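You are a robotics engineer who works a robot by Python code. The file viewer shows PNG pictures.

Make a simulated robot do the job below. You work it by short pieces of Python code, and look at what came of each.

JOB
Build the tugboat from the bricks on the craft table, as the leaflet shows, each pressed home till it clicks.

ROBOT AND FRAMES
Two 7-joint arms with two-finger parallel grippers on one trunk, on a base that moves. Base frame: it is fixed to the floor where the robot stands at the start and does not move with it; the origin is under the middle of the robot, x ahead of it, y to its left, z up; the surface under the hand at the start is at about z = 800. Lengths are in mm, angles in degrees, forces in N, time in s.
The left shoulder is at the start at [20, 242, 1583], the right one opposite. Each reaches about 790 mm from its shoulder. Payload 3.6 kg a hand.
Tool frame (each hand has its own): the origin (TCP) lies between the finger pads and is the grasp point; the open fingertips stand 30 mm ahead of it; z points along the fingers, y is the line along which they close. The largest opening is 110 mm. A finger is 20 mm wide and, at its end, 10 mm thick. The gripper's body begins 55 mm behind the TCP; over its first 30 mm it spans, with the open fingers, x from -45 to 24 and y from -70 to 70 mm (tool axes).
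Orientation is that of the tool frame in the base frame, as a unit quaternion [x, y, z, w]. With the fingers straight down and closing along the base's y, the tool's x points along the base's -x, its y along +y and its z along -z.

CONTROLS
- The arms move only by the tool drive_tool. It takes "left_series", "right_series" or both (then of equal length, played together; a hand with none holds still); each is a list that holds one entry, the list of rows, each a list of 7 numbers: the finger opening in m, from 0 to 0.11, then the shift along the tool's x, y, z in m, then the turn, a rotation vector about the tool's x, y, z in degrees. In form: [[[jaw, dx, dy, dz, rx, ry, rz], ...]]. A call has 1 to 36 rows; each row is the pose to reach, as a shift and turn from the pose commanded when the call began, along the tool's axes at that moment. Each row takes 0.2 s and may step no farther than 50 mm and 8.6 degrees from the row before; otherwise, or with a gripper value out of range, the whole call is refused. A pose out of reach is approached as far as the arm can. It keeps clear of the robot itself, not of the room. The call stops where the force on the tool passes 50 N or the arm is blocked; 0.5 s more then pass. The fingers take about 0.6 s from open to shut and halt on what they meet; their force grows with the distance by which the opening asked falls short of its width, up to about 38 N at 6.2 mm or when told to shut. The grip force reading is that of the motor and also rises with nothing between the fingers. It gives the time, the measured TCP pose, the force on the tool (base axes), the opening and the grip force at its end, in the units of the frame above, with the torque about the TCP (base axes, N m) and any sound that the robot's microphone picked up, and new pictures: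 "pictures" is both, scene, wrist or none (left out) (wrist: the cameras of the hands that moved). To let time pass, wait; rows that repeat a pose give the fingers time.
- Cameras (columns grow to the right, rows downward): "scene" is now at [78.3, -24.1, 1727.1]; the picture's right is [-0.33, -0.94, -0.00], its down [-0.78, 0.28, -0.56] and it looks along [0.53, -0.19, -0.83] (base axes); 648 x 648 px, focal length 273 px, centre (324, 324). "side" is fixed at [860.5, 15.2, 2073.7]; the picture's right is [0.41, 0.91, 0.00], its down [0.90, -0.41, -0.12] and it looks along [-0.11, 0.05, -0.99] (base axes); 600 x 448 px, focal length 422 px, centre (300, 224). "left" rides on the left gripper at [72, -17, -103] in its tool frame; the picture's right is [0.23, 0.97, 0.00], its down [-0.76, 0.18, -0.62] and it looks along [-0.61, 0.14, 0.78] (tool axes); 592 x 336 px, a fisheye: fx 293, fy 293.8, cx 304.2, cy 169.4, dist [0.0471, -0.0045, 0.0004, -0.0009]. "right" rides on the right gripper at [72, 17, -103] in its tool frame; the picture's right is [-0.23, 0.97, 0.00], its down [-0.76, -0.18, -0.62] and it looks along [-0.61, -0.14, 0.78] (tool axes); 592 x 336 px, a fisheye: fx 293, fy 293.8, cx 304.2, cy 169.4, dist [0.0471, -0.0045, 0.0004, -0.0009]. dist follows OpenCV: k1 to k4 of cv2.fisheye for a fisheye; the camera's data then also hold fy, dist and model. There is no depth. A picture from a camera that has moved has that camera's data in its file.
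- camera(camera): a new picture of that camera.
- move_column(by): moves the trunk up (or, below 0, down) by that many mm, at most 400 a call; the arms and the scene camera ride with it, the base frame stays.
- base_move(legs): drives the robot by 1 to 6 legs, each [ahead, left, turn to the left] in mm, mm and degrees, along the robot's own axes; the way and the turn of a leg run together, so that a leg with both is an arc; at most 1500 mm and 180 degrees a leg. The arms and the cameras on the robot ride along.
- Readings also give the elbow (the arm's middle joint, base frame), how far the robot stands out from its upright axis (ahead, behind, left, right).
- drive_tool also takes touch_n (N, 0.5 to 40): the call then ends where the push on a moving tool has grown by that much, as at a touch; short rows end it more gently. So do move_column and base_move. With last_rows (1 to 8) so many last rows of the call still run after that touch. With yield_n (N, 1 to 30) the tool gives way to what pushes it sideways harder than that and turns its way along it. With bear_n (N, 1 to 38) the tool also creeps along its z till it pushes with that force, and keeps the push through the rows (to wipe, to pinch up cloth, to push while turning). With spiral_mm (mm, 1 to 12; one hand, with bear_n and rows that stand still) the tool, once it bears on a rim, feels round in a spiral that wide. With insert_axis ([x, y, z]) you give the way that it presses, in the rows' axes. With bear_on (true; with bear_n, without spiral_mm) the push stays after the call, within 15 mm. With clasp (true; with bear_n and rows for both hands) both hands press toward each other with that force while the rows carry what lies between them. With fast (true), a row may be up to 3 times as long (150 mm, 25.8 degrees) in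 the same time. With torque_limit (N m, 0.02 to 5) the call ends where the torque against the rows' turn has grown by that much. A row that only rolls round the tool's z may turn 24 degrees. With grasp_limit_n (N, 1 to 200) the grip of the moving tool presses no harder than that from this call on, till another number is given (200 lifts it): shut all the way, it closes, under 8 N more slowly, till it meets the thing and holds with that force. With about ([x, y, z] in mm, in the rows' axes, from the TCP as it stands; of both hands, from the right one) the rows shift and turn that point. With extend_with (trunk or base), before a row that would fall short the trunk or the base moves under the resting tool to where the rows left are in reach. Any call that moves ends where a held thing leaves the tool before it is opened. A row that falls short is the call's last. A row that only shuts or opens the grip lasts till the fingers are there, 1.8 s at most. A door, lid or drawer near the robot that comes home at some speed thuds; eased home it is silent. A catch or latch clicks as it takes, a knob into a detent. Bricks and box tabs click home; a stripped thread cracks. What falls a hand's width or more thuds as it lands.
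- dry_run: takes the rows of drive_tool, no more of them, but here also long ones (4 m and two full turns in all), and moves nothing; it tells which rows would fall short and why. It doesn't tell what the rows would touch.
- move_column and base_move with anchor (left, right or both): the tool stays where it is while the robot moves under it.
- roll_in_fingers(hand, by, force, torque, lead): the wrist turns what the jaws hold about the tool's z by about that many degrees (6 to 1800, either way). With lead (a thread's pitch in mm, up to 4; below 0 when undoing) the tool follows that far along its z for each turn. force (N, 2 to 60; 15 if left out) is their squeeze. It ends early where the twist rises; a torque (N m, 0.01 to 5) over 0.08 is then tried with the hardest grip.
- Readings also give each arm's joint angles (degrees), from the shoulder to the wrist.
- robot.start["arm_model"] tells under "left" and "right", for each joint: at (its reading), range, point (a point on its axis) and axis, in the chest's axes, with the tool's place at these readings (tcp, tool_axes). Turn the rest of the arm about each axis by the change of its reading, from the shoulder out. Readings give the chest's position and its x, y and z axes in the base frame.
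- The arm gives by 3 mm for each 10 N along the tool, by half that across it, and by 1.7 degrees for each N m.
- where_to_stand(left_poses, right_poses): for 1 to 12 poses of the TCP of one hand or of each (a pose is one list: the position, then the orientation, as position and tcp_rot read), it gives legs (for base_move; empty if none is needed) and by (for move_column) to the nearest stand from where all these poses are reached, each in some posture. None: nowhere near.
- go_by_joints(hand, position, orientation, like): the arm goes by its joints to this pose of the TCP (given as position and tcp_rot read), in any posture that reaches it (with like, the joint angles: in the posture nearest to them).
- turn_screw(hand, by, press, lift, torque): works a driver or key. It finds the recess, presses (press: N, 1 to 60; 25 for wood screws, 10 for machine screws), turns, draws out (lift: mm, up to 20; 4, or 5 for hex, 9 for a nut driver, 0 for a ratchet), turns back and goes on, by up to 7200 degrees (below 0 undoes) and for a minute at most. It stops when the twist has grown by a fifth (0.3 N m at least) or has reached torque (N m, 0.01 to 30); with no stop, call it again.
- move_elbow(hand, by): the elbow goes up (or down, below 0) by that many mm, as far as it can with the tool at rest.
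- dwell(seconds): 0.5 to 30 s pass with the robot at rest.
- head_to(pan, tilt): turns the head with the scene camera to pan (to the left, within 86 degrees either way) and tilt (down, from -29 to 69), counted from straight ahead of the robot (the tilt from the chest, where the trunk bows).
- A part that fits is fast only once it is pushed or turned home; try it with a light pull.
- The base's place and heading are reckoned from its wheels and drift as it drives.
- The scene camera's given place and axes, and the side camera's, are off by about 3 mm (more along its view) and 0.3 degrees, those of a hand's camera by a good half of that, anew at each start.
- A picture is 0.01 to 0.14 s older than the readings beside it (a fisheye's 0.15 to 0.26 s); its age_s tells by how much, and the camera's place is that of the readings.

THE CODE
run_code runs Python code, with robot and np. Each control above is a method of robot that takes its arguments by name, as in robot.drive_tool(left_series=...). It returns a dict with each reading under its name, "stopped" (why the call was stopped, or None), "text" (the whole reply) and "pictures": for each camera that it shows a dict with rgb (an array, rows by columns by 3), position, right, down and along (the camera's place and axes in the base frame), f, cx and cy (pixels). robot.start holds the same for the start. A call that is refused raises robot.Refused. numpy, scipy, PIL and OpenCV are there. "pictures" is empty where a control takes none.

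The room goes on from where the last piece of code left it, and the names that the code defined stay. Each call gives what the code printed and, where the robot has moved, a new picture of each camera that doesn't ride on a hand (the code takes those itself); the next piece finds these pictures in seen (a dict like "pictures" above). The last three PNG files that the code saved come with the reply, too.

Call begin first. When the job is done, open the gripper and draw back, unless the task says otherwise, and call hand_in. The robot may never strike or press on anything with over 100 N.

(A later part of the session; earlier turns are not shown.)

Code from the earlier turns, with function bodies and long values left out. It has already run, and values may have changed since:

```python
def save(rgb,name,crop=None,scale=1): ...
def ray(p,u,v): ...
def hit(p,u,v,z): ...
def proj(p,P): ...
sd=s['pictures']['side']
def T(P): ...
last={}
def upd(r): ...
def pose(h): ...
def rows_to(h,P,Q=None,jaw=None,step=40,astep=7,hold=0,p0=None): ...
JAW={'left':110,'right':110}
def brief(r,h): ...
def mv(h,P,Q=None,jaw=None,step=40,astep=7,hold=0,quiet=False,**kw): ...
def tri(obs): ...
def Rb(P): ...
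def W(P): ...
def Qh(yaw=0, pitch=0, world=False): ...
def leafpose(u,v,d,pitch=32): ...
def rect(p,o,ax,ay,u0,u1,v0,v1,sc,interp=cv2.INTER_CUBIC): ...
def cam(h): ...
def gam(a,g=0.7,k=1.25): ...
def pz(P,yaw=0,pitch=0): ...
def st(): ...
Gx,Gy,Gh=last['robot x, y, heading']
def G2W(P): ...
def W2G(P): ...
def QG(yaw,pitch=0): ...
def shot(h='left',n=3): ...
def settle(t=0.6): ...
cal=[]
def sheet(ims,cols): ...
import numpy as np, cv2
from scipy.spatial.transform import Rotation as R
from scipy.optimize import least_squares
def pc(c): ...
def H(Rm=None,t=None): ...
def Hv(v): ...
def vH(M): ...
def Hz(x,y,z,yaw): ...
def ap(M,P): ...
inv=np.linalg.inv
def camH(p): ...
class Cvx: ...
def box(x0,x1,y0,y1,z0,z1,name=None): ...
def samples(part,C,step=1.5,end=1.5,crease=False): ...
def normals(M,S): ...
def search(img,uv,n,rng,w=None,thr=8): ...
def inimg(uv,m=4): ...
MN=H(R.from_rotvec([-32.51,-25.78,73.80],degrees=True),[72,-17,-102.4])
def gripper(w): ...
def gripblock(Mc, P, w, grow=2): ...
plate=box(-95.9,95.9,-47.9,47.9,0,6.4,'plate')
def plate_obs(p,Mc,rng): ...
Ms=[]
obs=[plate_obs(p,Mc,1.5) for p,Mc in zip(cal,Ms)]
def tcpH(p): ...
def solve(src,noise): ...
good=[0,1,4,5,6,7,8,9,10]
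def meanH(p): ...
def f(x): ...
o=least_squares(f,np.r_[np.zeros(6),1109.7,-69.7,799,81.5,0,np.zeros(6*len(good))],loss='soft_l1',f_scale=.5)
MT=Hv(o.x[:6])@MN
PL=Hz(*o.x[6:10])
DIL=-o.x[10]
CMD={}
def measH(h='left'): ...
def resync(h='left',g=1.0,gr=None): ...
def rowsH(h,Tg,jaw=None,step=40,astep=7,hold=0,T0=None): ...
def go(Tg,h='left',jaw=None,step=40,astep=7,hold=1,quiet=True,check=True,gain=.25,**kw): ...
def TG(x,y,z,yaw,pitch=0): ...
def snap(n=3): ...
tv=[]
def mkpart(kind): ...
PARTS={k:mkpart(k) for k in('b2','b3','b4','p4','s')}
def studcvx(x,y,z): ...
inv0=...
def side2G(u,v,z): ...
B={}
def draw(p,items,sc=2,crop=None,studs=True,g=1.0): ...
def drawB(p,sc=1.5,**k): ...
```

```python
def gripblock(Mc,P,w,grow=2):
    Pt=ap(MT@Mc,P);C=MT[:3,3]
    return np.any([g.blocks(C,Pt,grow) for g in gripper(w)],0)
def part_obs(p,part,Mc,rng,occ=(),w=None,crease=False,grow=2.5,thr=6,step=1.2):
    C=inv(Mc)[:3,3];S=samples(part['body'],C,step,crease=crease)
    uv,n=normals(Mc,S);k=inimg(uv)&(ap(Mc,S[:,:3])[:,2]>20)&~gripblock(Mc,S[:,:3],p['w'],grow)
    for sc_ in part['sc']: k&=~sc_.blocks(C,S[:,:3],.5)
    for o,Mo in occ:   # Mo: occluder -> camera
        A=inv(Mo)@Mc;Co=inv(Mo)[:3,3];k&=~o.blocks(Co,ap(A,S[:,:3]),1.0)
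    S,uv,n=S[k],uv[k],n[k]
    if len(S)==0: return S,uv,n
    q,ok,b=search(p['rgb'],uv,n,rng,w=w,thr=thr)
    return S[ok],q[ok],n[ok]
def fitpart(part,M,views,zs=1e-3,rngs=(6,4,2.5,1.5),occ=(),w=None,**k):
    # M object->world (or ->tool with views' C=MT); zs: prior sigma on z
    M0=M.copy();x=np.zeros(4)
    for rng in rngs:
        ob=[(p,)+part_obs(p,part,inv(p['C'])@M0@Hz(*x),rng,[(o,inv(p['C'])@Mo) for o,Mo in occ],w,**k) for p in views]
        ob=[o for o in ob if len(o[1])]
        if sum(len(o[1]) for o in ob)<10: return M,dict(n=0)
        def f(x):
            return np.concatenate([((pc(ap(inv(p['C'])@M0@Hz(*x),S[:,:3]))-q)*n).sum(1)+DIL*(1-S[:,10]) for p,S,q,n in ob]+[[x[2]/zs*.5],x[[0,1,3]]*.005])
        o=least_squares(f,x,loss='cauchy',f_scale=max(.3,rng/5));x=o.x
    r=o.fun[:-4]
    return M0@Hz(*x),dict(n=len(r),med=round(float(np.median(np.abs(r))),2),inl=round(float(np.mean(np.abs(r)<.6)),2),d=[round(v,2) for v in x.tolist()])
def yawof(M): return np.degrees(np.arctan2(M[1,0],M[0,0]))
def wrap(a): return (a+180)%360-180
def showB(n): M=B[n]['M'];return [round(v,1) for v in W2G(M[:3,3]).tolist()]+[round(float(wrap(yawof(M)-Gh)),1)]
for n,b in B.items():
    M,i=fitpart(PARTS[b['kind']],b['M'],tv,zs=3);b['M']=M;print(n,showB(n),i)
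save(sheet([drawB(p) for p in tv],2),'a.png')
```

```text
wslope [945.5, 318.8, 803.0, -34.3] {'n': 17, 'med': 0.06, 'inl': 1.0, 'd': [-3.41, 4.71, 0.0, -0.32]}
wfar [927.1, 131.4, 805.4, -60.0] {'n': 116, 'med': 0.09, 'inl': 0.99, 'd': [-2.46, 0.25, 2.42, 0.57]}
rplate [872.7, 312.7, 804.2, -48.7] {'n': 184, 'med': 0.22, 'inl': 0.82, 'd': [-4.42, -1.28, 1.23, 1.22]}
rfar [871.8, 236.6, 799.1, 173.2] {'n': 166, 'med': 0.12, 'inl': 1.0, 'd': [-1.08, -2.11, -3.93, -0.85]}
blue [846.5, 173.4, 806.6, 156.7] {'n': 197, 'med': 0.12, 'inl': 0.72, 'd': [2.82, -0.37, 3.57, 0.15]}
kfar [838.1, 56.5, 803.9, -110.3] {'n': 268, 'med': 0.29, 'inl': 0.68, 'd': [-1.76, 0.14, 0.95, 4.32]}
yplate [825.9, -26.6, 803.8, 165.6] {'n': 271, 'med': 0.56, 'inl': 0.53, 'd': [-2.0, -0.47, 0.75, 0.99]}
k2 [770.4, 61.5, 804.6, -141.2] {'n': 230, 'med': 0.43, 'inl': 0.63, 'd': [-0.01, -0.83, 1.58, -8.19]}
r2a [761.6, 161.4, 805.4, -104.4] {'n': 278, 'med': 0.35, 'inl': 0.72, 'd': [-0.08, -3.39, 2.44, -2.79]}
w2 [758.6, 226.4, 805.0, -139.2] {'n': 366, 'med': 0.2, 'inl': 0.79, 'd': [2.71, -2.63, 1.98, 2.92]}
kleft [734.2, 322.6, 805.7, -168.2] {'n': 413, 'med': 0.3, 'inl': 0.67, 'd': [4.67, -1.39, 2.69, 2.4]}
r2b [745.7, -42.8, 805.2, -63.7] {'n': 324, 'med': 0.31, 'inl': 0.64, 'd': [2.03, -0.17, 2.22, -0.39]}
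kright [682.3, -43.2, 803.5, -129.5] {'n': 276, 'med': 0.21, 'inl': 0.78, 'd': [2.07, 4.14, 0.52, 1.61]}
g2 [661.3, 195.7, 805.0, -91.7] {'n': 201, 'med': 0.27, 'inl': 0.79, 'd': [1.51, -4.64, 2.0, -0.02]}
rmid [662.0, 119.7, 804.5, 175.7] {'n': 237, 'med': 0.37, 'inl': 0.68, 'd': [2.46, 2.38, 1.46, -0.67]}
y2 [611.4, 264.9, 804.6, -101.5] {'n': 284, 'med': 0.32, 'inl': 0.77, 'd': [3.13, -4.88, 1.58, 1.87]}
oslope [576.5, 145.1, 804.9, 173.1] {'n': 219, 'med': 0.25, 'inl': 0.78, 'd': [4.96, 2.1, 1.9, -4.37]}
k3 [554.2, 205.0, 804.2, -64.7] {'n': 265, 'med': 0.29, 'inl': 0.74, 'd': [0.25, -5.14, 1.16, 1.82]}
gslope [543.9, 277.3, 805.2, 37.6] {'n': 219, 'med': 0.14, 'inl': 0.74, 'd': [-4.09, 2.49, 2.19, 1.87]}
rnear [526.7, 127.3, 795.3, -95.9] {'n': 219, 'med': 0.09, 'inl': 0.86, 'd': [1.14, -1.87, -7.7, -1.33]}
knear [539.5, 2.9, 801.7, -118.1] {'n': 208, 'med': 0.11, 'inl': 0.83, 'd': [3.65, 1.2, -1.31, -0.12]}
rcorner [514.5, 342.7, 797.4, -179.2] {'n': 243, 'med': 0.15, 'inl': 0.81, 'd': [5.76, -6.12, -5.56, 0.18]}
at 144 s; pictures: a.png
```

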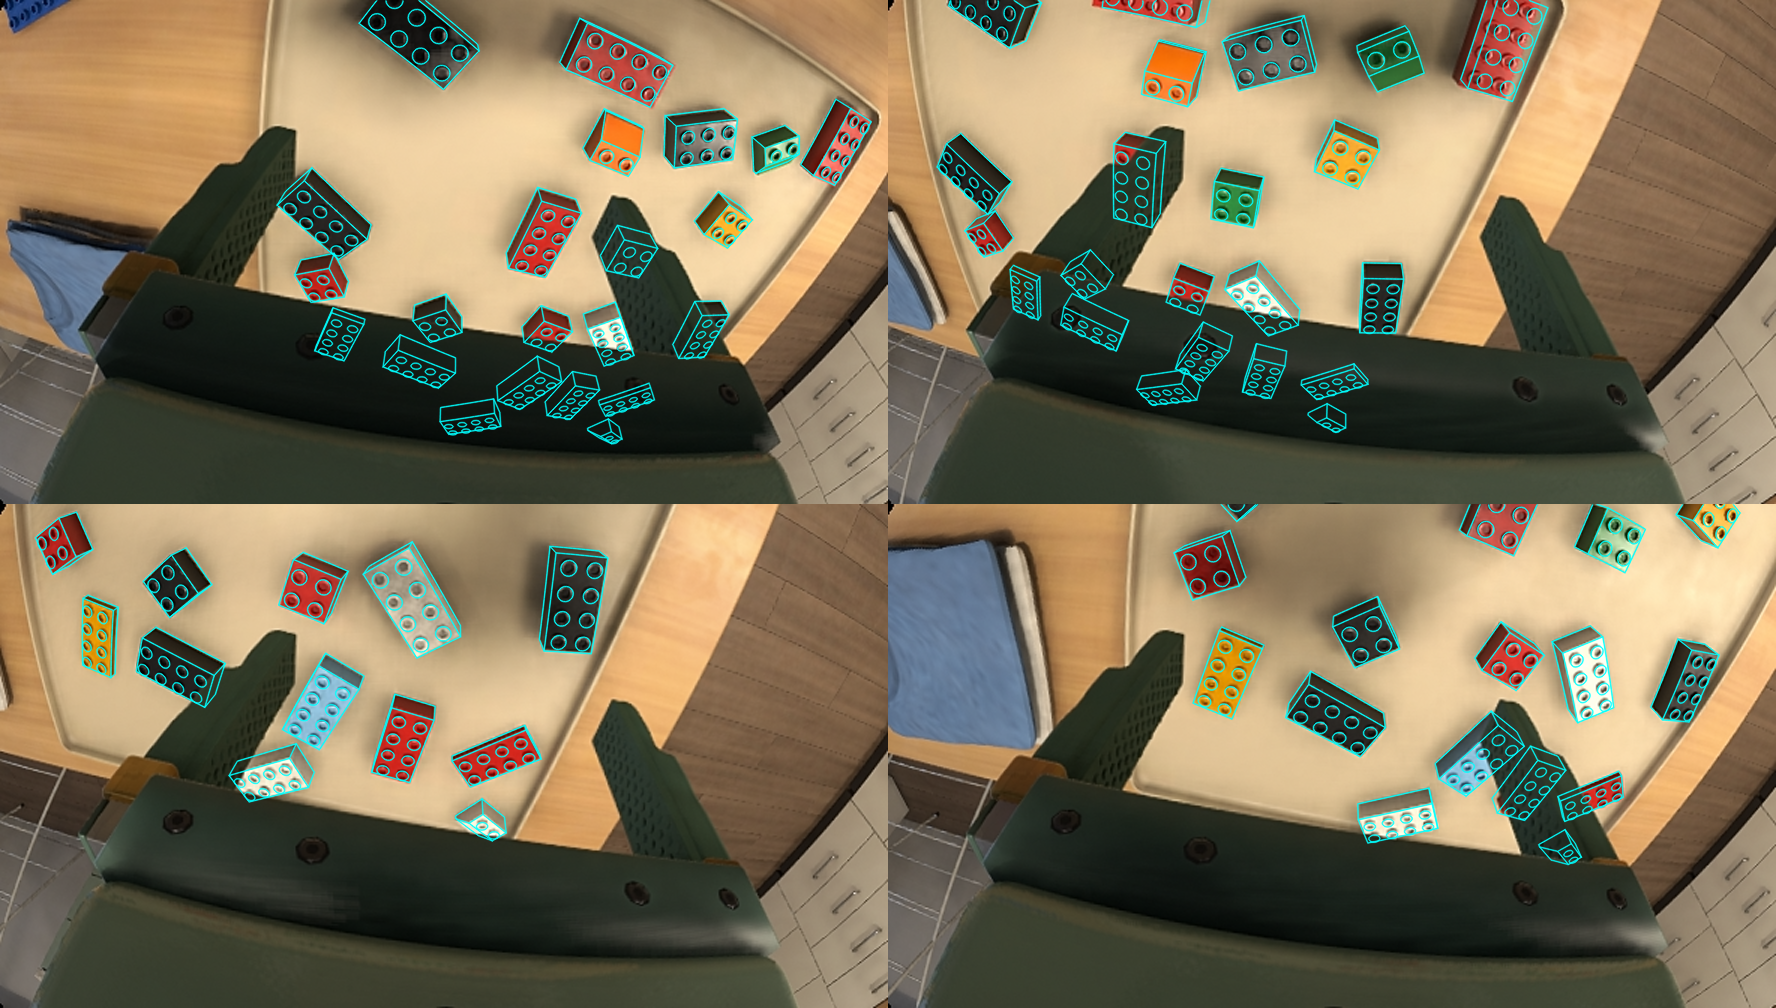

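```python
ZT=804.2
for n,b in B.items():
    b['M'][2,3]=ZT;M,i=fitpart(PARTS[b['kind']],b['M'],tv);b['M']=M
print(showB('rcorner'))
cv_=[]
for a in [(560,200,960,0,0),(500,335,880,0,-12),(510,320,880,-90,-12)]:
    go(TG(*a));settle();cv_.append(snap());print(last['left_joint angles'],Rb(last['left_elbow']))
M,i=fitpart(PARTS['b4'],B['rcorner']['M'],cv_[1:],zs=3);print(i);B['rcorner']['M']=M;print(showB('rcorner'))
save(np.vstack([drawB(p,2.5,crop=(0,0,592,240)) for p in cv_[1:]]),'a.png')
```

```text
[513.6, 339.4, 804.2, 177.1]
[78.4, 113.1, -85.0, 120.3, 116.3, -89.0, 77.8] [ -18.4  535.1 1226. ]
[81.3, 122.8, -107.7, 107.9, 117.9, -79.8, 47.8] [ -70.9  513.7 1224.9]
[87.5, 123.6, -110.6, 119.8, 94.2, -83.2, -20.1] [ -77.5  509.1 1208.1]
{'n': 339, 'med': 0.19, 'inl': 0.9, 'd': [-0.97, 5.12, -1.2, 3.72]}
[514.3, 334.3, 803.0, -179.2]
at 153 s; pictures: scene, side, a.png
```

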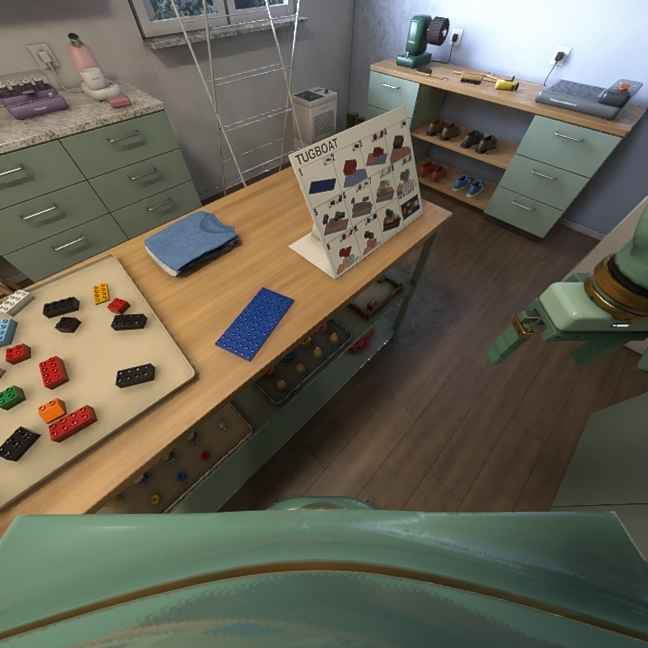

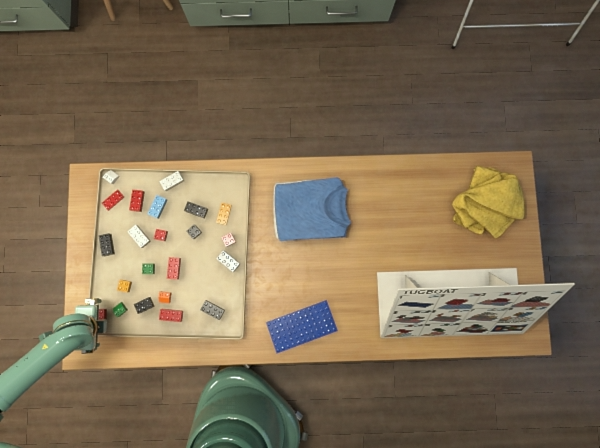

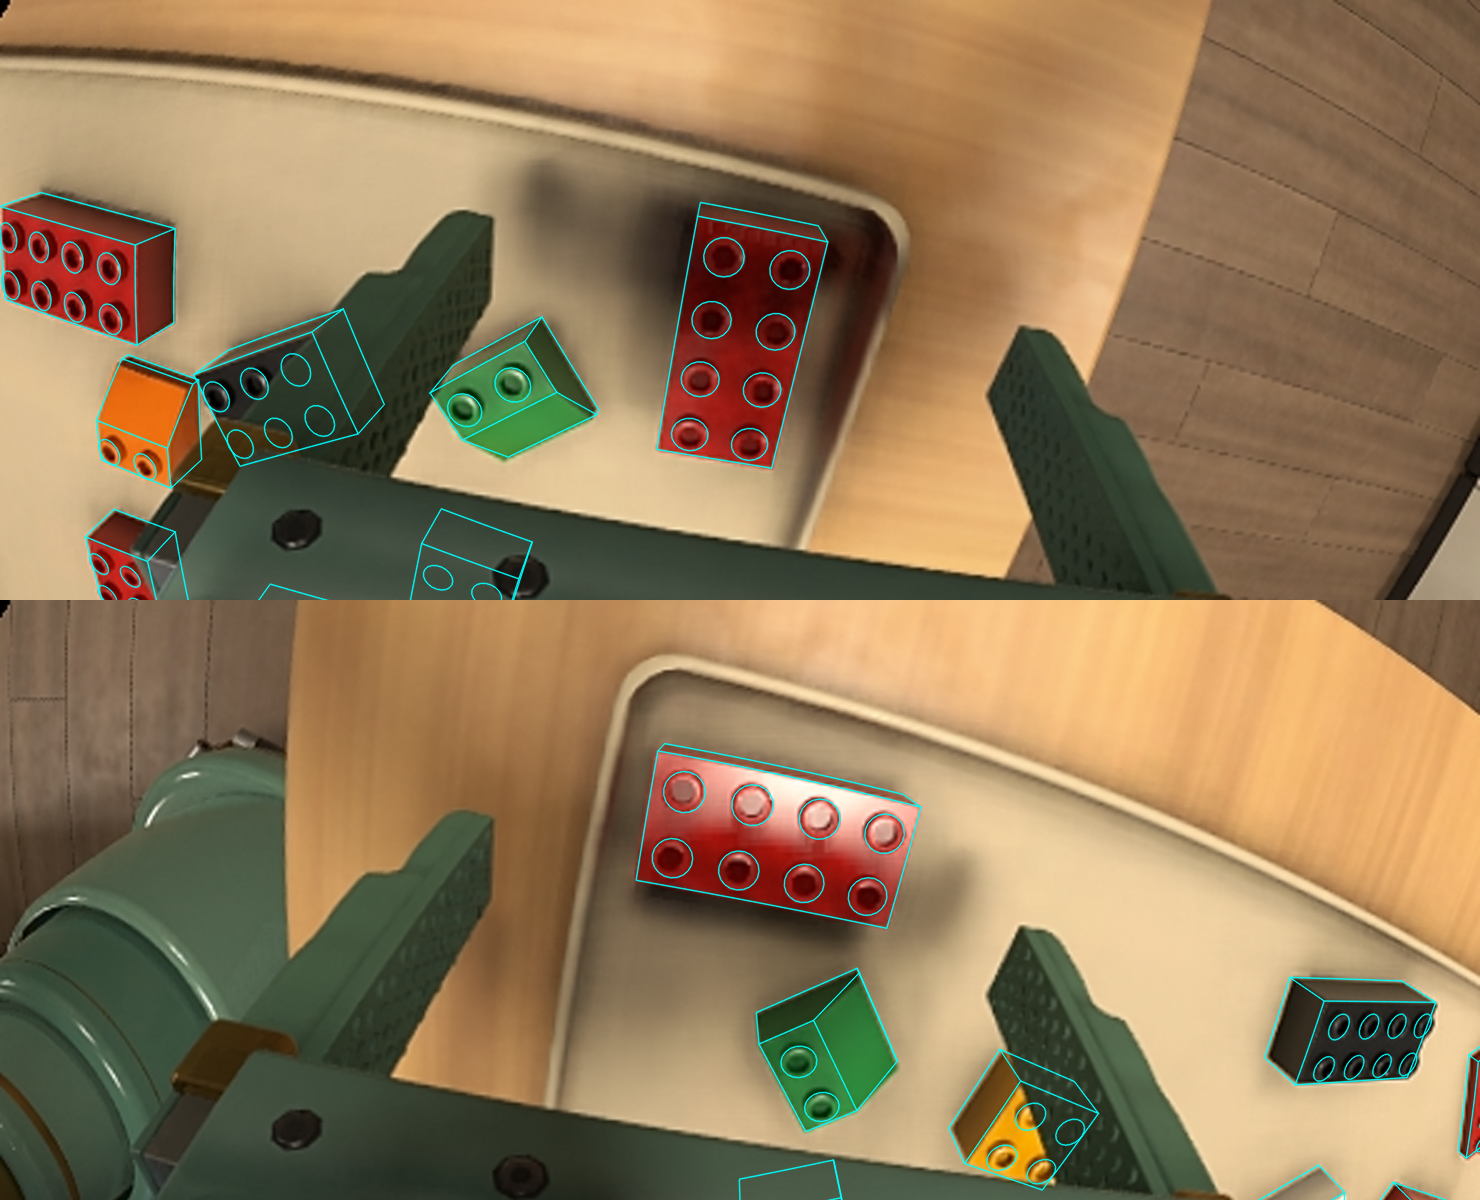

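```python
for z in(808,812,816,820):
    print(z,[W2G(hit(cv_[1],u/2.5,v/2.5,z))[:2] for u,v in[(880,290),(800,520)]],[W2G(hit(cv_[2],u/2.5,(v-600)/2.5,z))[:2] for u,v in[(720,678),(1000,762)]], '|',[W2G(hit(cv_[1],u/2.5,v/2.5,z))[:2] for u,v in[(800,192),(600,137)]],[W2G(hit(cv_[2],u/2.5,(v-600)/2.5,z))[:2] for u,v in[(622,740),(572,980)]])
FLIP=H(R.from_quat([0,1,0,0]))
def graspH(n,k,tip=6.5,up=0,dx=0):
    # tool pose for brick n; k = quarter turns of the tool's yaw against the brick's long axis
    return B[n]['M']@Hz(dx,0,tip+30+up,90*k)@FLIP
def gw(n,k): P_=PARTS[B[n]['kind']];return 31.8 if k%2==0 else P_['n']*16-.2
def others(n): return [(PARTS[b['kind']]['body'],b['M']) for m,b in B.items() if m!=n and not b.get('gone') and np.linalg.norm(b['M'][:2,3]-B[n]['M'][:2,3])<100]
def drawB(p,sc=1.5,**k): return draw(p,[(PARTS[b['kind']],inv(p['C'])@b['M'],(0,255,255)) for b in B.values() if not b.get('gone')],sc,**k)
B['rcorner']['M'][2,3]=803.6
go(graspH('rcorner',2,up=45),jaw=41,hold=3);settle()
p=snap();M,i=fitpart(PARTS['b4'],B['rcorner']['M'],[p],occ=others('rcorner'));print(i,last['left_gripper_width']);B['rcorner']['M']=M;print(showB('rcorner'))
save(drawB(p,4,crop=(140,0,460,240),g=.7),'a.png')
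```

```text
808 [array([494.8, 369.9]), array([570.8, 366.7])] [array([493. , 368.7]), array([568.1, 366. ])] | [array([474. , 342.5]), array([470.3, 290.2])] [array([472.2, 348.9]), array([468.7, 281.6])]
812 [array([493.8, 368.8]), array([568.2, 365.6])] [array([493. , 368.8]), array([566.5, 366.1])] | [array([473.5, 342. ]), array([469.8, 290.8])] [array([472.7, 349.4]), array([469.3, 283.5])]
816 [array([492.8, 367.7]), array([565.6, 364.6])] [array([493. , 368.8]), array([564.9, 366.2])] | [array([473. , 341.5]), array([469.4, 291.4])] [array([473.1, 349.8]), array([469.8, 285.3])]
820 [array([491.8, 366.6]), array([563. , 363.5])] [array([493.1, 368.8]), array([563.3, 366.3])] | [array([472.4, 340.9]), array([468.9, 292. ])] [array([473.6, 350.2]), array([470.4, 287.2])]
{'n': 170, 'med': 0.18, 'inl': 0.9, 'd': [-1.19, -0.04, -0.0, 0.39]} 41.6
[515.5, 334.3, 803.6, -178.8]
at 157 s; pictures: scene, side, a.png
```

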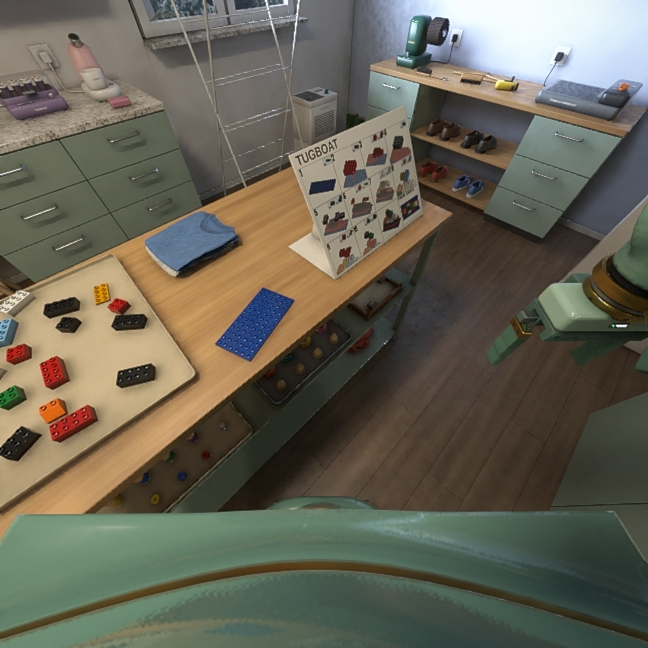

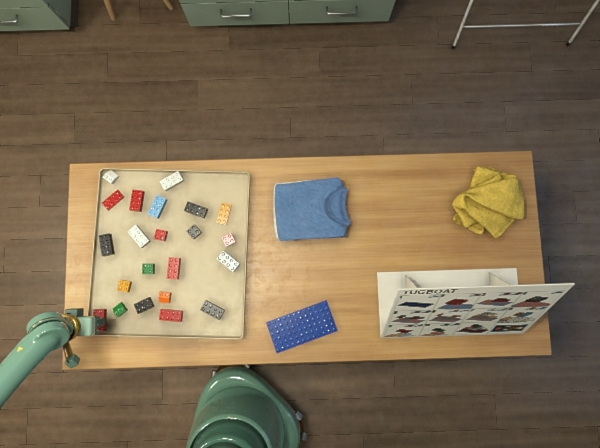

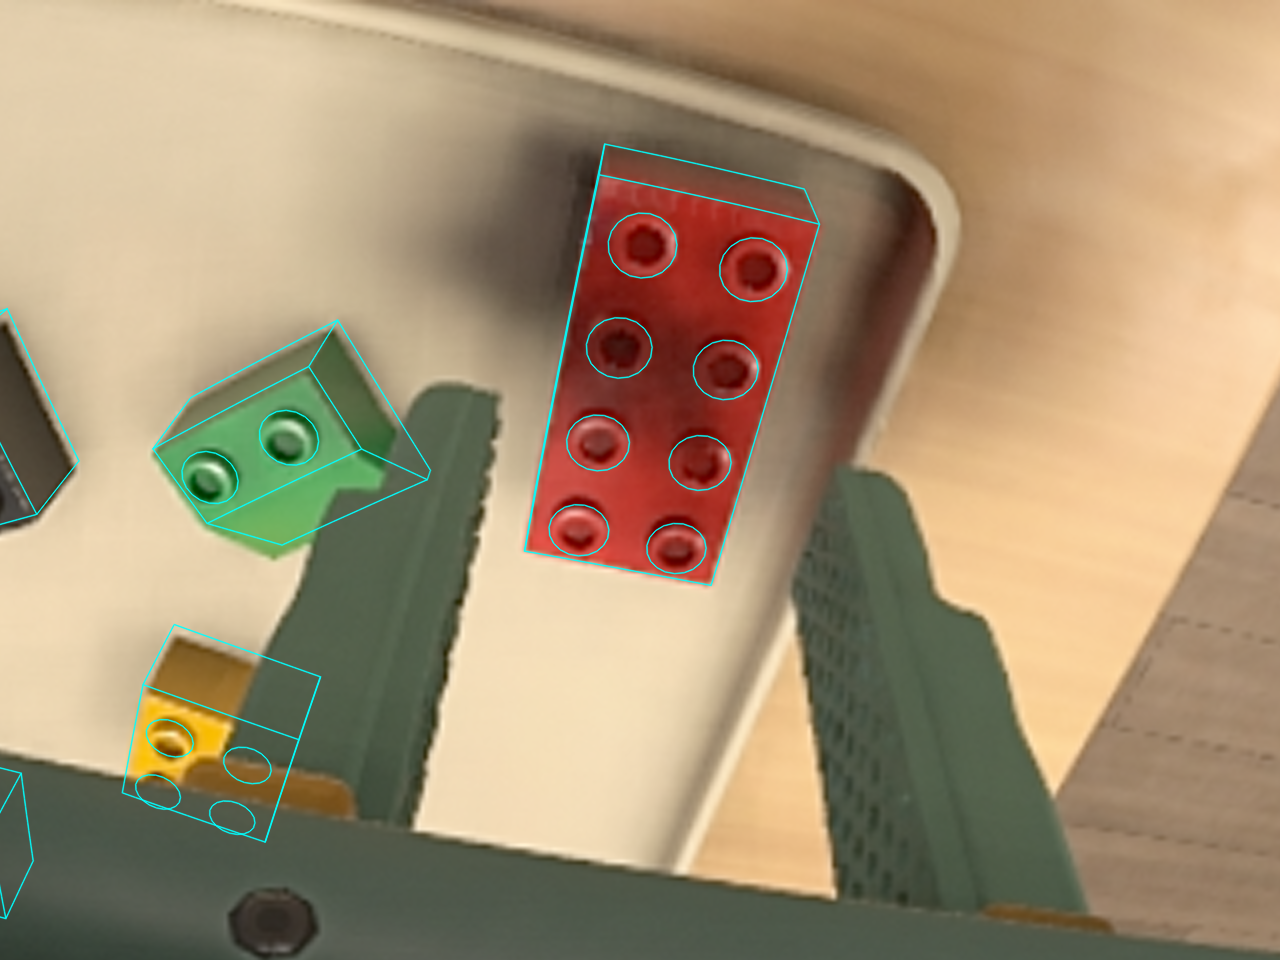

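```python
def grip(jaw,h='left',**kw):
    JAW[h]=jaw;r=upd(robot.drive_tool(**{h+'_series':[[[jaw/1000,0,0,0,0,0,0]]*3]},**kw));return r
def shift(dx=0,dy=0,dz=0,yaw=0,h='left'):
    M=CMD[h].copy();M[:3,:3]=R.from_euler('z',yaw,degrees=True).as_matrix()@M[:3,:3];M[:3,3]+=[dx,dy,dz];return M
r=go(graspH('rcorner',2),touch_n=5,step=15,quiet=False)
if not r['stopped']:
    p0=snap()
    r=grip(0);print(r['text'])
    p1=snap()
    go(shift(dz=60),step=20,quiet=False);settle();p2=snap()
    HB=inv(graspH('rcorner',2))@B['rcorner']['M']
    def toolview(p): q=dict(p);q['C']=MT;return q
    for p in(p0,p1,p2):
        M,i=fitpart(PARTS['b4'],HB,[toolview(p)],zs=2,grow=1.5);print(np.array2string(vH(M),precision=2),i)
    save(np.hstack([draw(p,[(PARTS['b4'],inv(MT)@M,(0,255,255))],4,crop=(220,0,400,240),g=.7) for p in(p0,p2)]),'a.png')
```

```text
left pos [ 808.5 -579.9  838.8] F [0.0, -0.8, 0.4] T [0.0, 0.01, 0.0] w 41.6 g 0.0 stop None {}
clock: 160.5
left_position: [808.2, -579.6, 838.5]
left_tcp_rot: [0.973, -0.23, 0.001, 0.002]
left_contact_force: [0.0, -0.6, 0.3]
left_mean force: [0.17, -0.1, 0.29]
left_torque: [-0.01, 0.01, 0.02]
left_gripper_width: 30.8
left_gripper_force: 38.0
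left_joint angles: [90.0, 124.2, -118.7, 109.3, 99.2, -64.7, 49.5]
left_elbow: [956.5, -760.6, 1201.4]
right_position: [1603.0, -117.4, 1019.3]
right_tcp_rot: [0.81, -0.587, 0.0, 0.0]
right_contact_force: [-0.2, 0.0, -0.2]
right_mean force: [-0.31, 0.08, -0.19]
right_torque: [0.0, -0.03, 0.01]
right_gripper_width: 109.9
right_gripper_force: 0.0
right_joint angles: [78.5, 76.5, -63.7, 139.3, 134.2, -121.4, 103.6]
right_elbow: [1880.0, -196.8, 1168.2]
left joints allow a turn about the tool's z of: [220.0, -120.0]
trunk travel left (down, up): [-307.0, 456.0]
robot x, y, heading: [1414.2, -524.3, 108.3]
stands out: [383.0, 306.0, 654.0, 606.0]
chest position: [1401.7, -473.9, 1191.5]
chest axes: [[-0.3082, 0.9406, -0.1426], [-0.9503, -0.3114, -0.0001], [-0.0444, 0.1355, 0.9898]]
head pan, tilt: [-0.1, 55.0]
left pos [ 808.  -579.9  899.3] F [0.6, 0.2, 0.2] T [0.03, 0.0, 0.01] w 30.8 g 37.5 stop None {}
[  0.12   0.43  36.22 180.     0.19   0.  ] {'n': 157, 'med': 0.24, 'inl': 0.91, 'd': [0.12, -0.43, 0.28, -0.12]}
[  0.38  -0.33  35.52 180.    -0.2    0.  ] {'n': 84, 'med': 0.11, 'inl': 0.94, 'd': [0.38, 0.33, 0.98, 0.13]}
[  0.17  -0.14  35.85 180.    -0.05   0.  ] {'n': 92, 'med': 0.12, 'inl': 0.99, 'd': [0.17, 0.14, 0.65, 0.03]}
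at 162 s; pictures: scene, side, a.png
```

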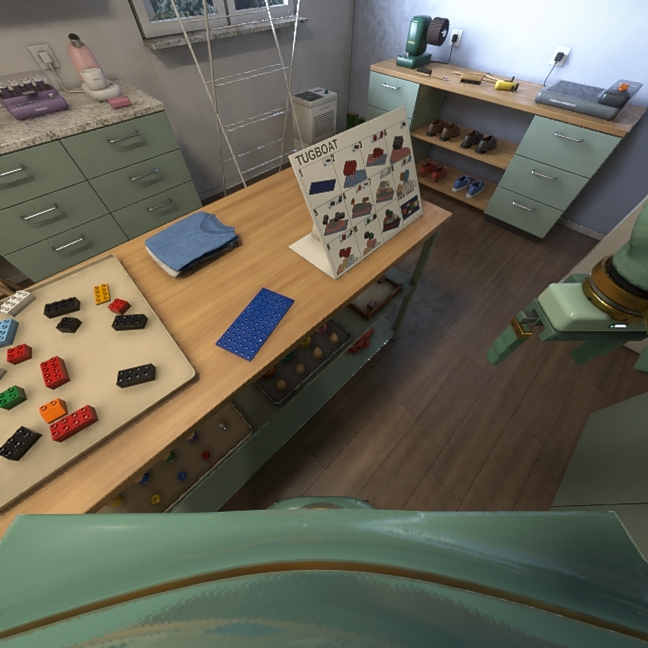

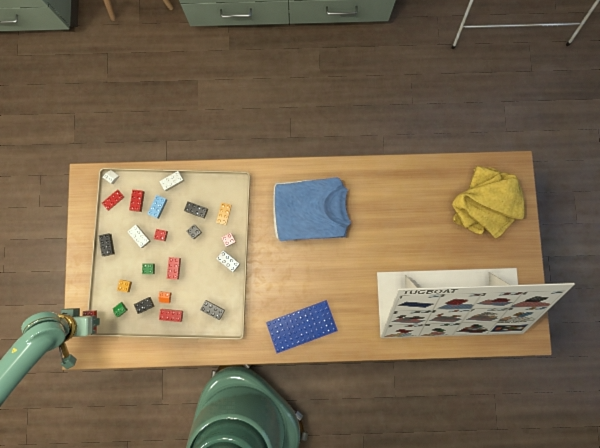

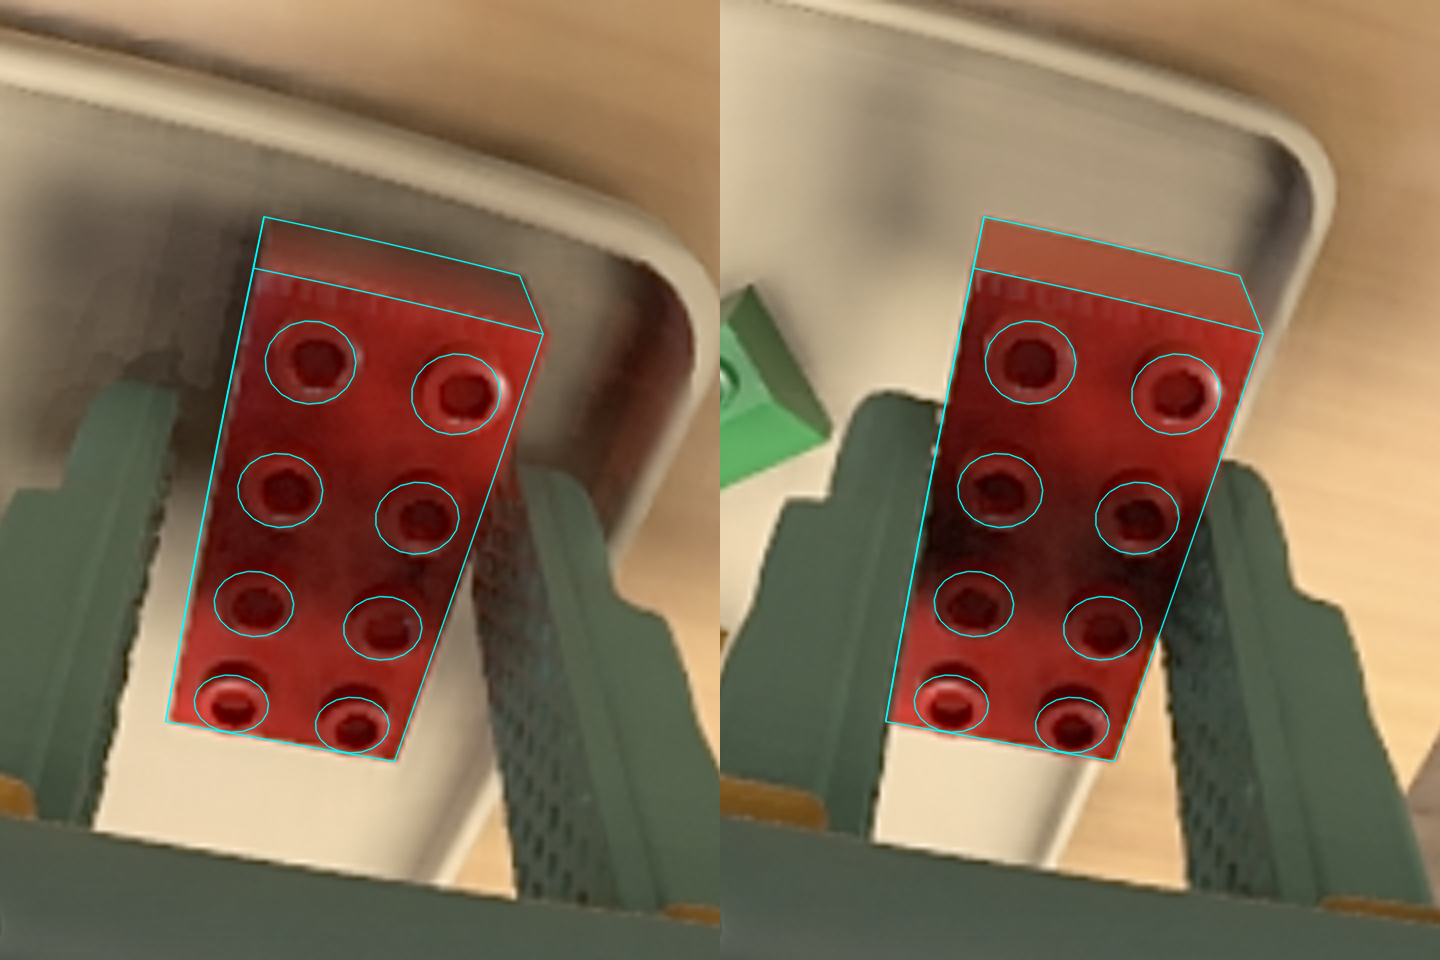

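```python
DIL=-0.17
COL=dict(r=(170,35,30),k=(35,32,30),w=(225,215,195),y=(225,155,20),o=(235,105,25),g=(40,130,50),b=(120,170,215),P=(30,55,130),T=(215,160,100))
PLP=dict(body=plate,studs=[((i-5.5)*16,(j-2.5)*16,6.4) for i in range(12) for j in range(6)],n=12,h=6.4,kind='P');PLP['sc']=[studcvx(*q) for q in PLP['studs']]
ASM=[dict(name='plate',part=PLP,M=np.eye(4),col='P',body=plate,sc=PLP['sc'])]
def addasm(name,kind,M,col):
    P_=PARTS[kind];ASM.append(dict(name=name,part=P_,M=M,col=col,body=P_['body'].moved(M),sc=[c.moved(M) for c in P_['sc']]))
def slot(ci,cj,z,yaw): return Hz((ci-5.5)*16,(cj-2.5)*16,z,yaw)
def firsthit(C,P):
    d=P-C;d/=np.linalg.norm(d,axis=1)[:,None];best=np.full(len(P),1e9);idx=np.full(len(P),-1)
    for k,a in enumerate(ASM):
        s_=a['body'];aa=s_.N@C+s_.D;b=d@s_.N.T
        with np.errstate(divide='ignore',invalid='ignore'): t=-aa/b
        t0=np.max(np.where(b<0,t,-1e9),1);t1=np.min(np.where(b>0,t,1e9),1);m=(t0<t1)&(t0<best)
        best[m]=t0[m];idx[m]=k
    return idx
def asm_obs(p,Mc,rng,held=None,only=None):
    C=inv(Mc)[:3,3];SS=[];own=[]
    for k,a in enumerate(ASM):
        if only is not None and k not in only: continue
        S=samples(a['body'],C,1.5);SS.append(S);own+=[k]*len(S)
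    S=np.vstack(SS);own=np.array(own);uv,n=normals(Mc,S)
    k=inimg(uv)&(ap(Mc,S[:,:3])[:,2]>20)&~gripblock(Mc,S[:,:3],p['w'],3)
    if held is not None:
        A=inv(held[1])@MT@Mc;k&=~held[0]['body'].blocks(ap(A,[C])[0],ap(A,S[:,:3]),3.5)
    S,own,uv,n=S[k],own[k],uv[k],n[k]
    v=S[:,:3]-C;v/=np.linalg.norm(v,axis=1)[:,None];e=np.cross(v,S[:,3:6]);e/=np.linalg.norm(e,axis=1)[:,None]
    e*=-np.sign(((S[:,6:9]-S[:,:3])*e).sum(1))[:,None]
    fi=firsthit(C,S[:,:3]-e*.3);fi2=firsthit(C,S[:,:3]-e*1.5);bo=firsthit(C,S[:,:3]+e*.5);bo2=firsthit(C,S[:,:3]+e*2)
    cols=np.array([COL[a['col']] for a in ASM]+[COL['T']],float)
    w=cols[bo]-cols[own];k=(fi==own)&(fi2==own)&(np.abs(cols[bo]-cols[bo2]).sum(1)==0)&(np.abs(w).sum(1)>0)
    S,own,uv,n,w,bo=S[k],own[k],uv[k],n[k],w[k],bo[k]
    k=np.ones(len(S),bool)
    for a in ASM:
        for c in a['sc']:
            cen=c.V.mean(0);top=cen+[0,0,2.5]
            if any((b_['body'].N@top+b_['body'].D<0).all() for b_ in ASM): continue
            k&=~c.blocks(C,S[:,:3],.4)
    S,own,uv,n,w,bo=S[k],own[k],uv[k],n[k],w[k],bo[k]
    lum=np.tanh(w.sum(1)/200);w=w-.5*w.mean(1,keepdims=True);w/=np.linalg.norm(w,axis=1)[:,None]
    q,ok,b=search(p['rgb'],uv,n,rng,w=w,thr=4)
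    return S[ok],q[ok],n[ok],lum[ok],own[ok]
def locate(p,PL0,held=None,rngs=(6,3,1.5,1.2),zs=.8,ts=.12,only=None):
    x=np.zeros(6);Ci=inv(p['C'])
    # tilt is applied about the camera (tool tilt error)
    def mk(x): return Hv(np.r_[0,0,0,Ci[:3,:3]@[x[4],x[5],0]])@Ci@PL0@Hz(*x[:4])
    for rng in rngs:
        S,q,n,lum,own=asm_obs(p,mk(x),rng,held,only)
        f=lambda x:np.r_[((pc(ap(mk(x),S[:,:3]))-q)*n).sum(1)+DIL*lum,x[2]/zs*.6,x[4:]/ts*.6,x[[0,1,3]]*.02]
        o=least_squares(f,x,loss='cauchy',f_scale=max(.3,rng/5));x=o.x
    r=o.fun[:-6];cov=inv(o.jac.T@o.jac)*.6**2
    p['pts']=(q,r,own)
    return mk(x),dict(n=len(r),med=round(float(np.median(np.abs(r))),2),inl=round(float(np.mean(np.abs(r)<.6)),2),d=[round(v,2) for v in x.tolist()],sd=[round(v,2) for v in np.sqrt(np.diag(cov))[:4].tolist()])
def drawA(p,Mc,held=None,sc=3,crop=(100,0,500,240),g=.7,extra=()):
    it=[(a['part'],Mc@a['M'],(255,255,0)) for a in ASM if a['col']=='P' and len(ASM)<3]+list(extra)
    if held is not None: it.append((held[0],inv(MT)@held[1],(0,255,255)))
    im=draw(p,it,sc,None,True,g)
    if 'pts' in p:
        for (u,v),r in zip(*p['pts'][:2]): cv2.circle(im,(int(((u+.5)*sc-.5)*16),int(((v+.5)*sc-.5)*16)),20,(0,255,0) if abs(r)<.6 else (255,0,255),-1,cv2.LINE_AA,4)
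    return im[int(crop[1]*sc):int(crop[3]*sc),int(crop[0]*sc):int(crop[2]*sc)]
HB,i=fitpart(PARTS['b4'],HB,[toolview(p2)],zs=1,grow=1.5);print(np.array2string(vH(HB),precision=2),i)
B['rcorner']['gone']=True
SL=slot(2.5,1.5,6.4,180)
def placeH(SL,up,PLx=None): return (PL if PLx is None else PLx)@Hz(0,0,up,0)@SL@inv(HB)
print(wrap(yawof(placeH(SL,0)@FLIP)-Gh))
go(TG(560,150,930,-20));go(placeH(SL,70));go(placeH(SL,12),step=20);settle()
p=snap();held=(PARTS['b4'],HB);Mc,i=locate(p,PL,held);print(i)
def relerr(Mc,SL): return vH(inv(Mc@SL)@inv(MT)@HB)
print(np.array2string(relerr(Mc,SL),precision=2))
save(drawA(p,Mc,held),'a.png')
```

```text
[  0.61  -0.22  35.02 180.    -0.19   0.  ] {'n': 92, 'med': 0.1, 'inl': 0.99, 'd': [0.61, 0.22, 1.48, 0.12]}
-70.94788760546827
{'n': 134, 'med': 0.06, 'inl': 0.99, 'd': [-0.19, -0.07, -0.03, 0.06, -0.01, -0.0], 'sd': [0.32, 0.33, 0.22, 0.08]}
[-0.56 -1.18 12.94 -0.11 -0.02  0.07]
at 169 s; pictures: scene, side, a.png
```

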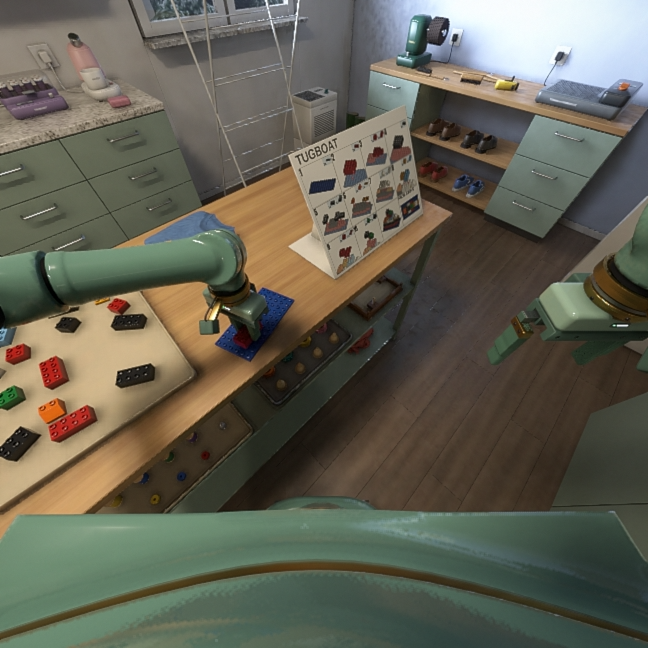

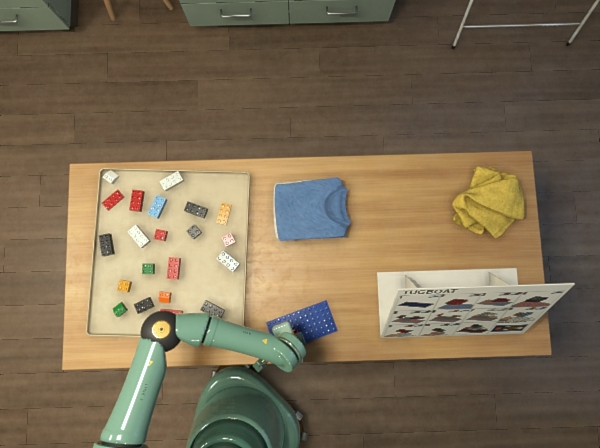

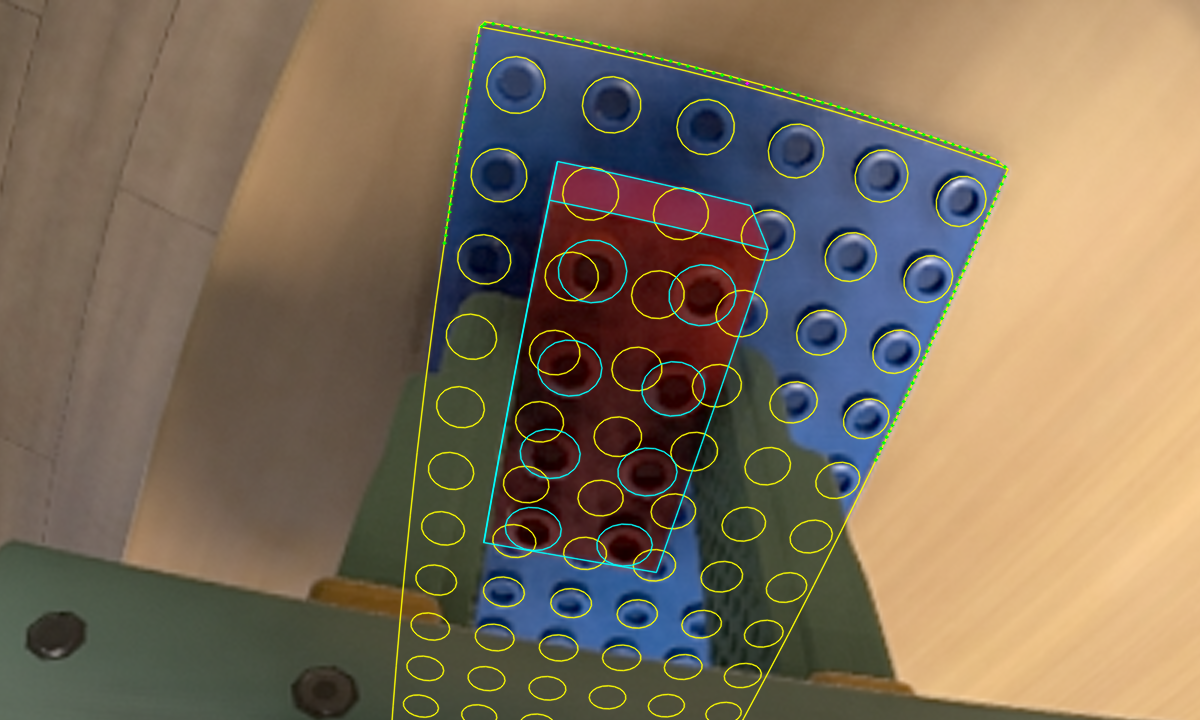

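```python
def a2(v): return np.array2string(np.asarray(v,float),precision=2)
def servo(Mc,SL,up,**k):
    # relative move that puts the held brick 'up' mm over its seat (translation and yaw only)
    e=relerr(Mc,SL);PLw=CMD['left']@MT@Mc
    d=PLw[:3,:3]@SL[:3,:3]@np.array([-e[0],-e[1],up-e[2]])
    return go(shift(*d,yaw=-e[5]),**k)
M,i=fitpart(PARTS['b4'],HB,[toolview(p)],zs=1,grow=1.5);print(a2(vH(M)),i)
servo(Mc,SL,6.5,step=10);settle()
p=snap();Mc,i=locate(p,PL,held);print(i,a2(relerr(Mc,SL)))
M,i=fitpart(PARTS['b4'],HB,[toolview(p)],zs=1,grow=1.5);print(a2(vH(M)),i)
save(np.hstack([drawA(p,Mc,held,5,(240,0,380,220),.55),draw(p,[],5,(240,0,380,220),g=.55)]),'a.png')
```

```text
[  1.03  -0.47  34.14 180.    -0.26   0.  ] {'n': 103, 'med': 0.12, 'inl': 0.9, 'd': [0.43, 0.25, 0.88, 0.04]}
{'n': 135, 'med': 0.07, 'inl': 1.0, 'd': [0.03, 0.78, -0.21, 0.06, 0.0, -0.0], 'sd': [0.29, 0.32, 0.22, 0.08]} [-0.24  0.27  6.92 -0.15  0.    0.09]
[  0.95  -0.45  34.42 180.    -0.16   0.  ] {'n': 103, 'med': 0.12, 'inl': 0.91, 'd': [0.35, 0.23, 0.59, -0.02]}
at 170 s; pictures: scene, side, a.png
```

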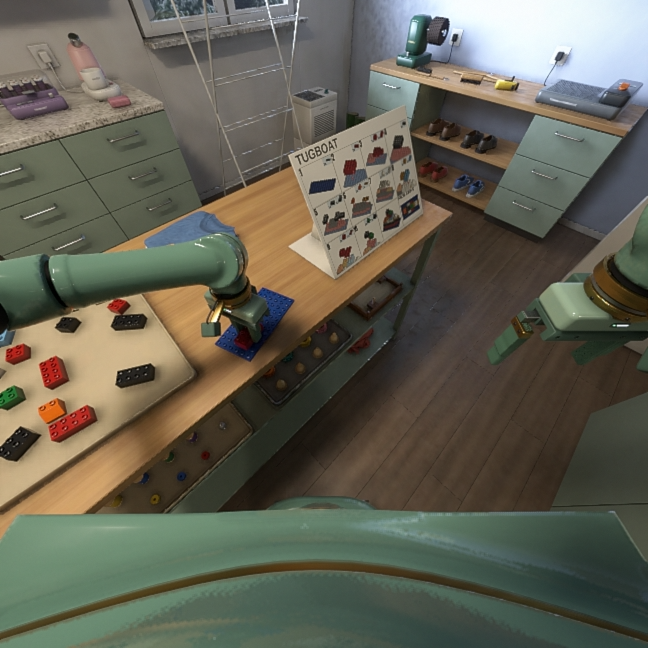

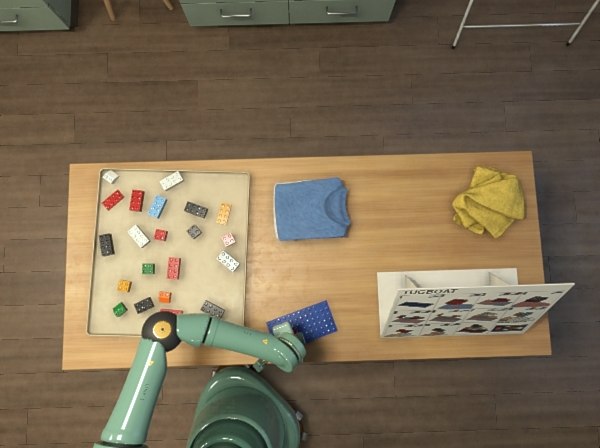

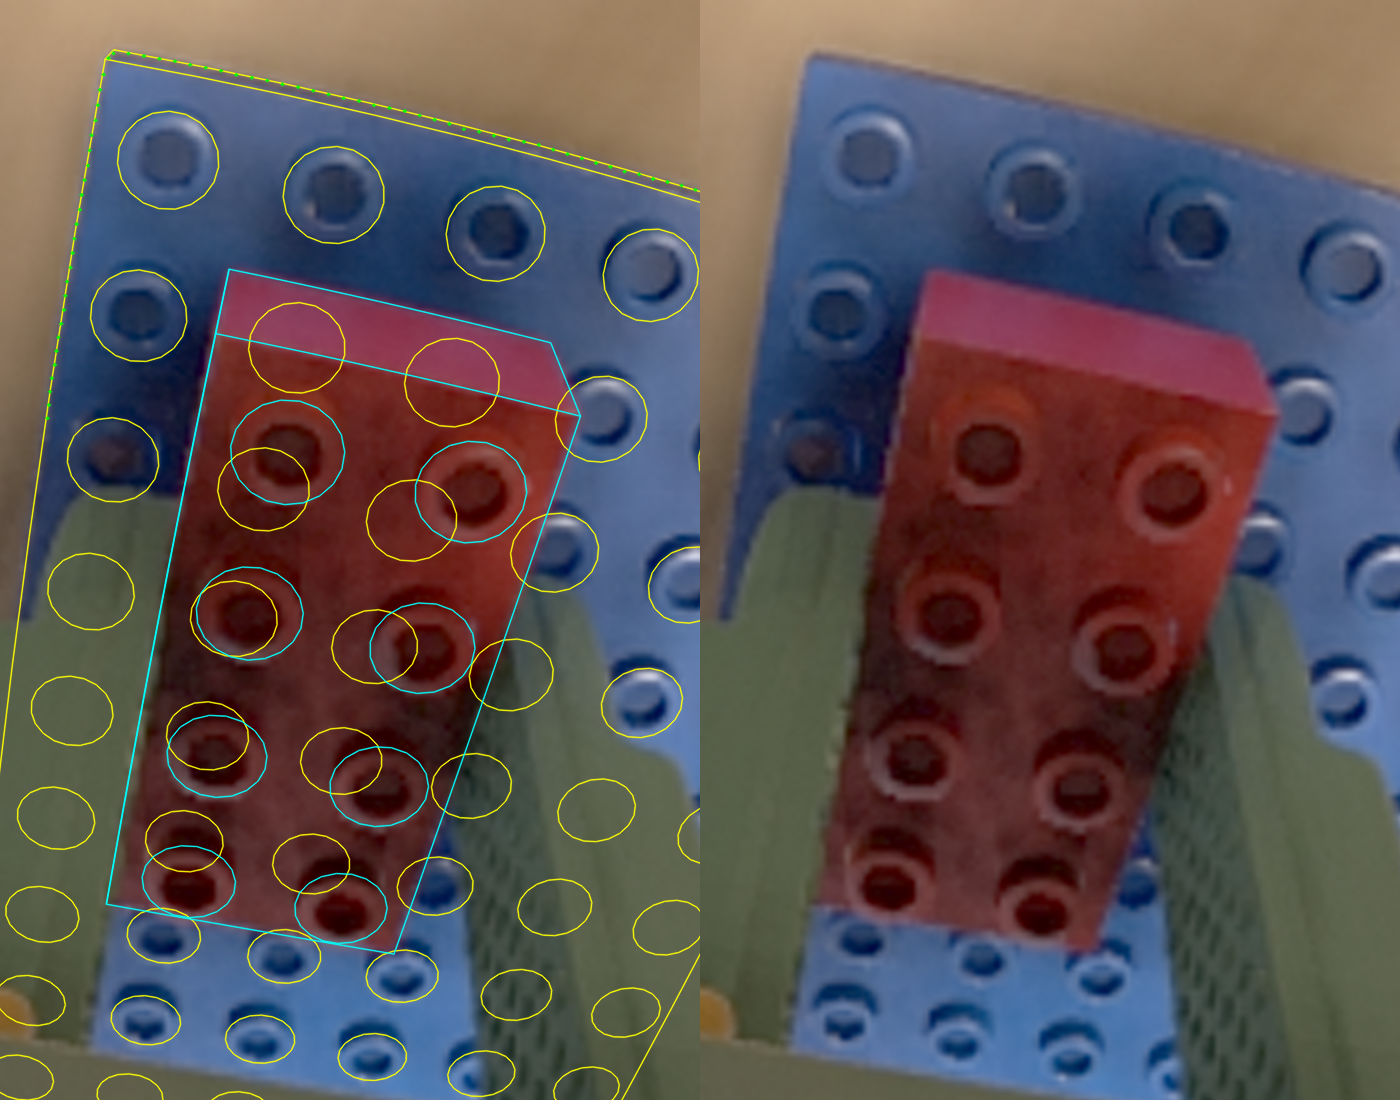

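```python
def press(n,rows=5,**k):
    r=upd(robot.drive_tool(left_series=[[[JAW['left']/1000,0,0,0,0,0,0]]*rows],bear_n=n,**k));return r
def short(r): return [l for l in r['text'].split('\n') if not l.startswith(('right','chest','head','stands','robot x','trunk','left_joint','left_elbow','left joints','left_tcp'))]
z0=CMD['left'][2,3];PLlast=p['C']@Mc
r=press(5);print(z0,short(r));resync()
p=snap();Mc,i=locate(p,PL,held);print(i,a2(relerr(Mc,SL)))
```

```text
846.8936892444713 ['clock: 171.2', 'left_position: [1117.1, -118.3, 843.2]', 'left_contact_force: [-0.4, 0.5, 4.2]', 'left_mean force: [0.2, 0.38, 2.29]', 'left_torque: [0.03, -0.02, 0.0]', 'left_gripper_width: 30.8', 'left_gripper_force: 37.8']
{'n': 133, 'med': 0.05, 'inl': 1.0, 'd': [0.89, 1.03, -0.64, 0.23, 0.0, -0.0], 'sd': [0.29, 0.31, 0.22, 0.08]} [-0.13 -0.01  3.1  -0.12  0.2  -0.09]
at 171 s; pictures: scene, side
```

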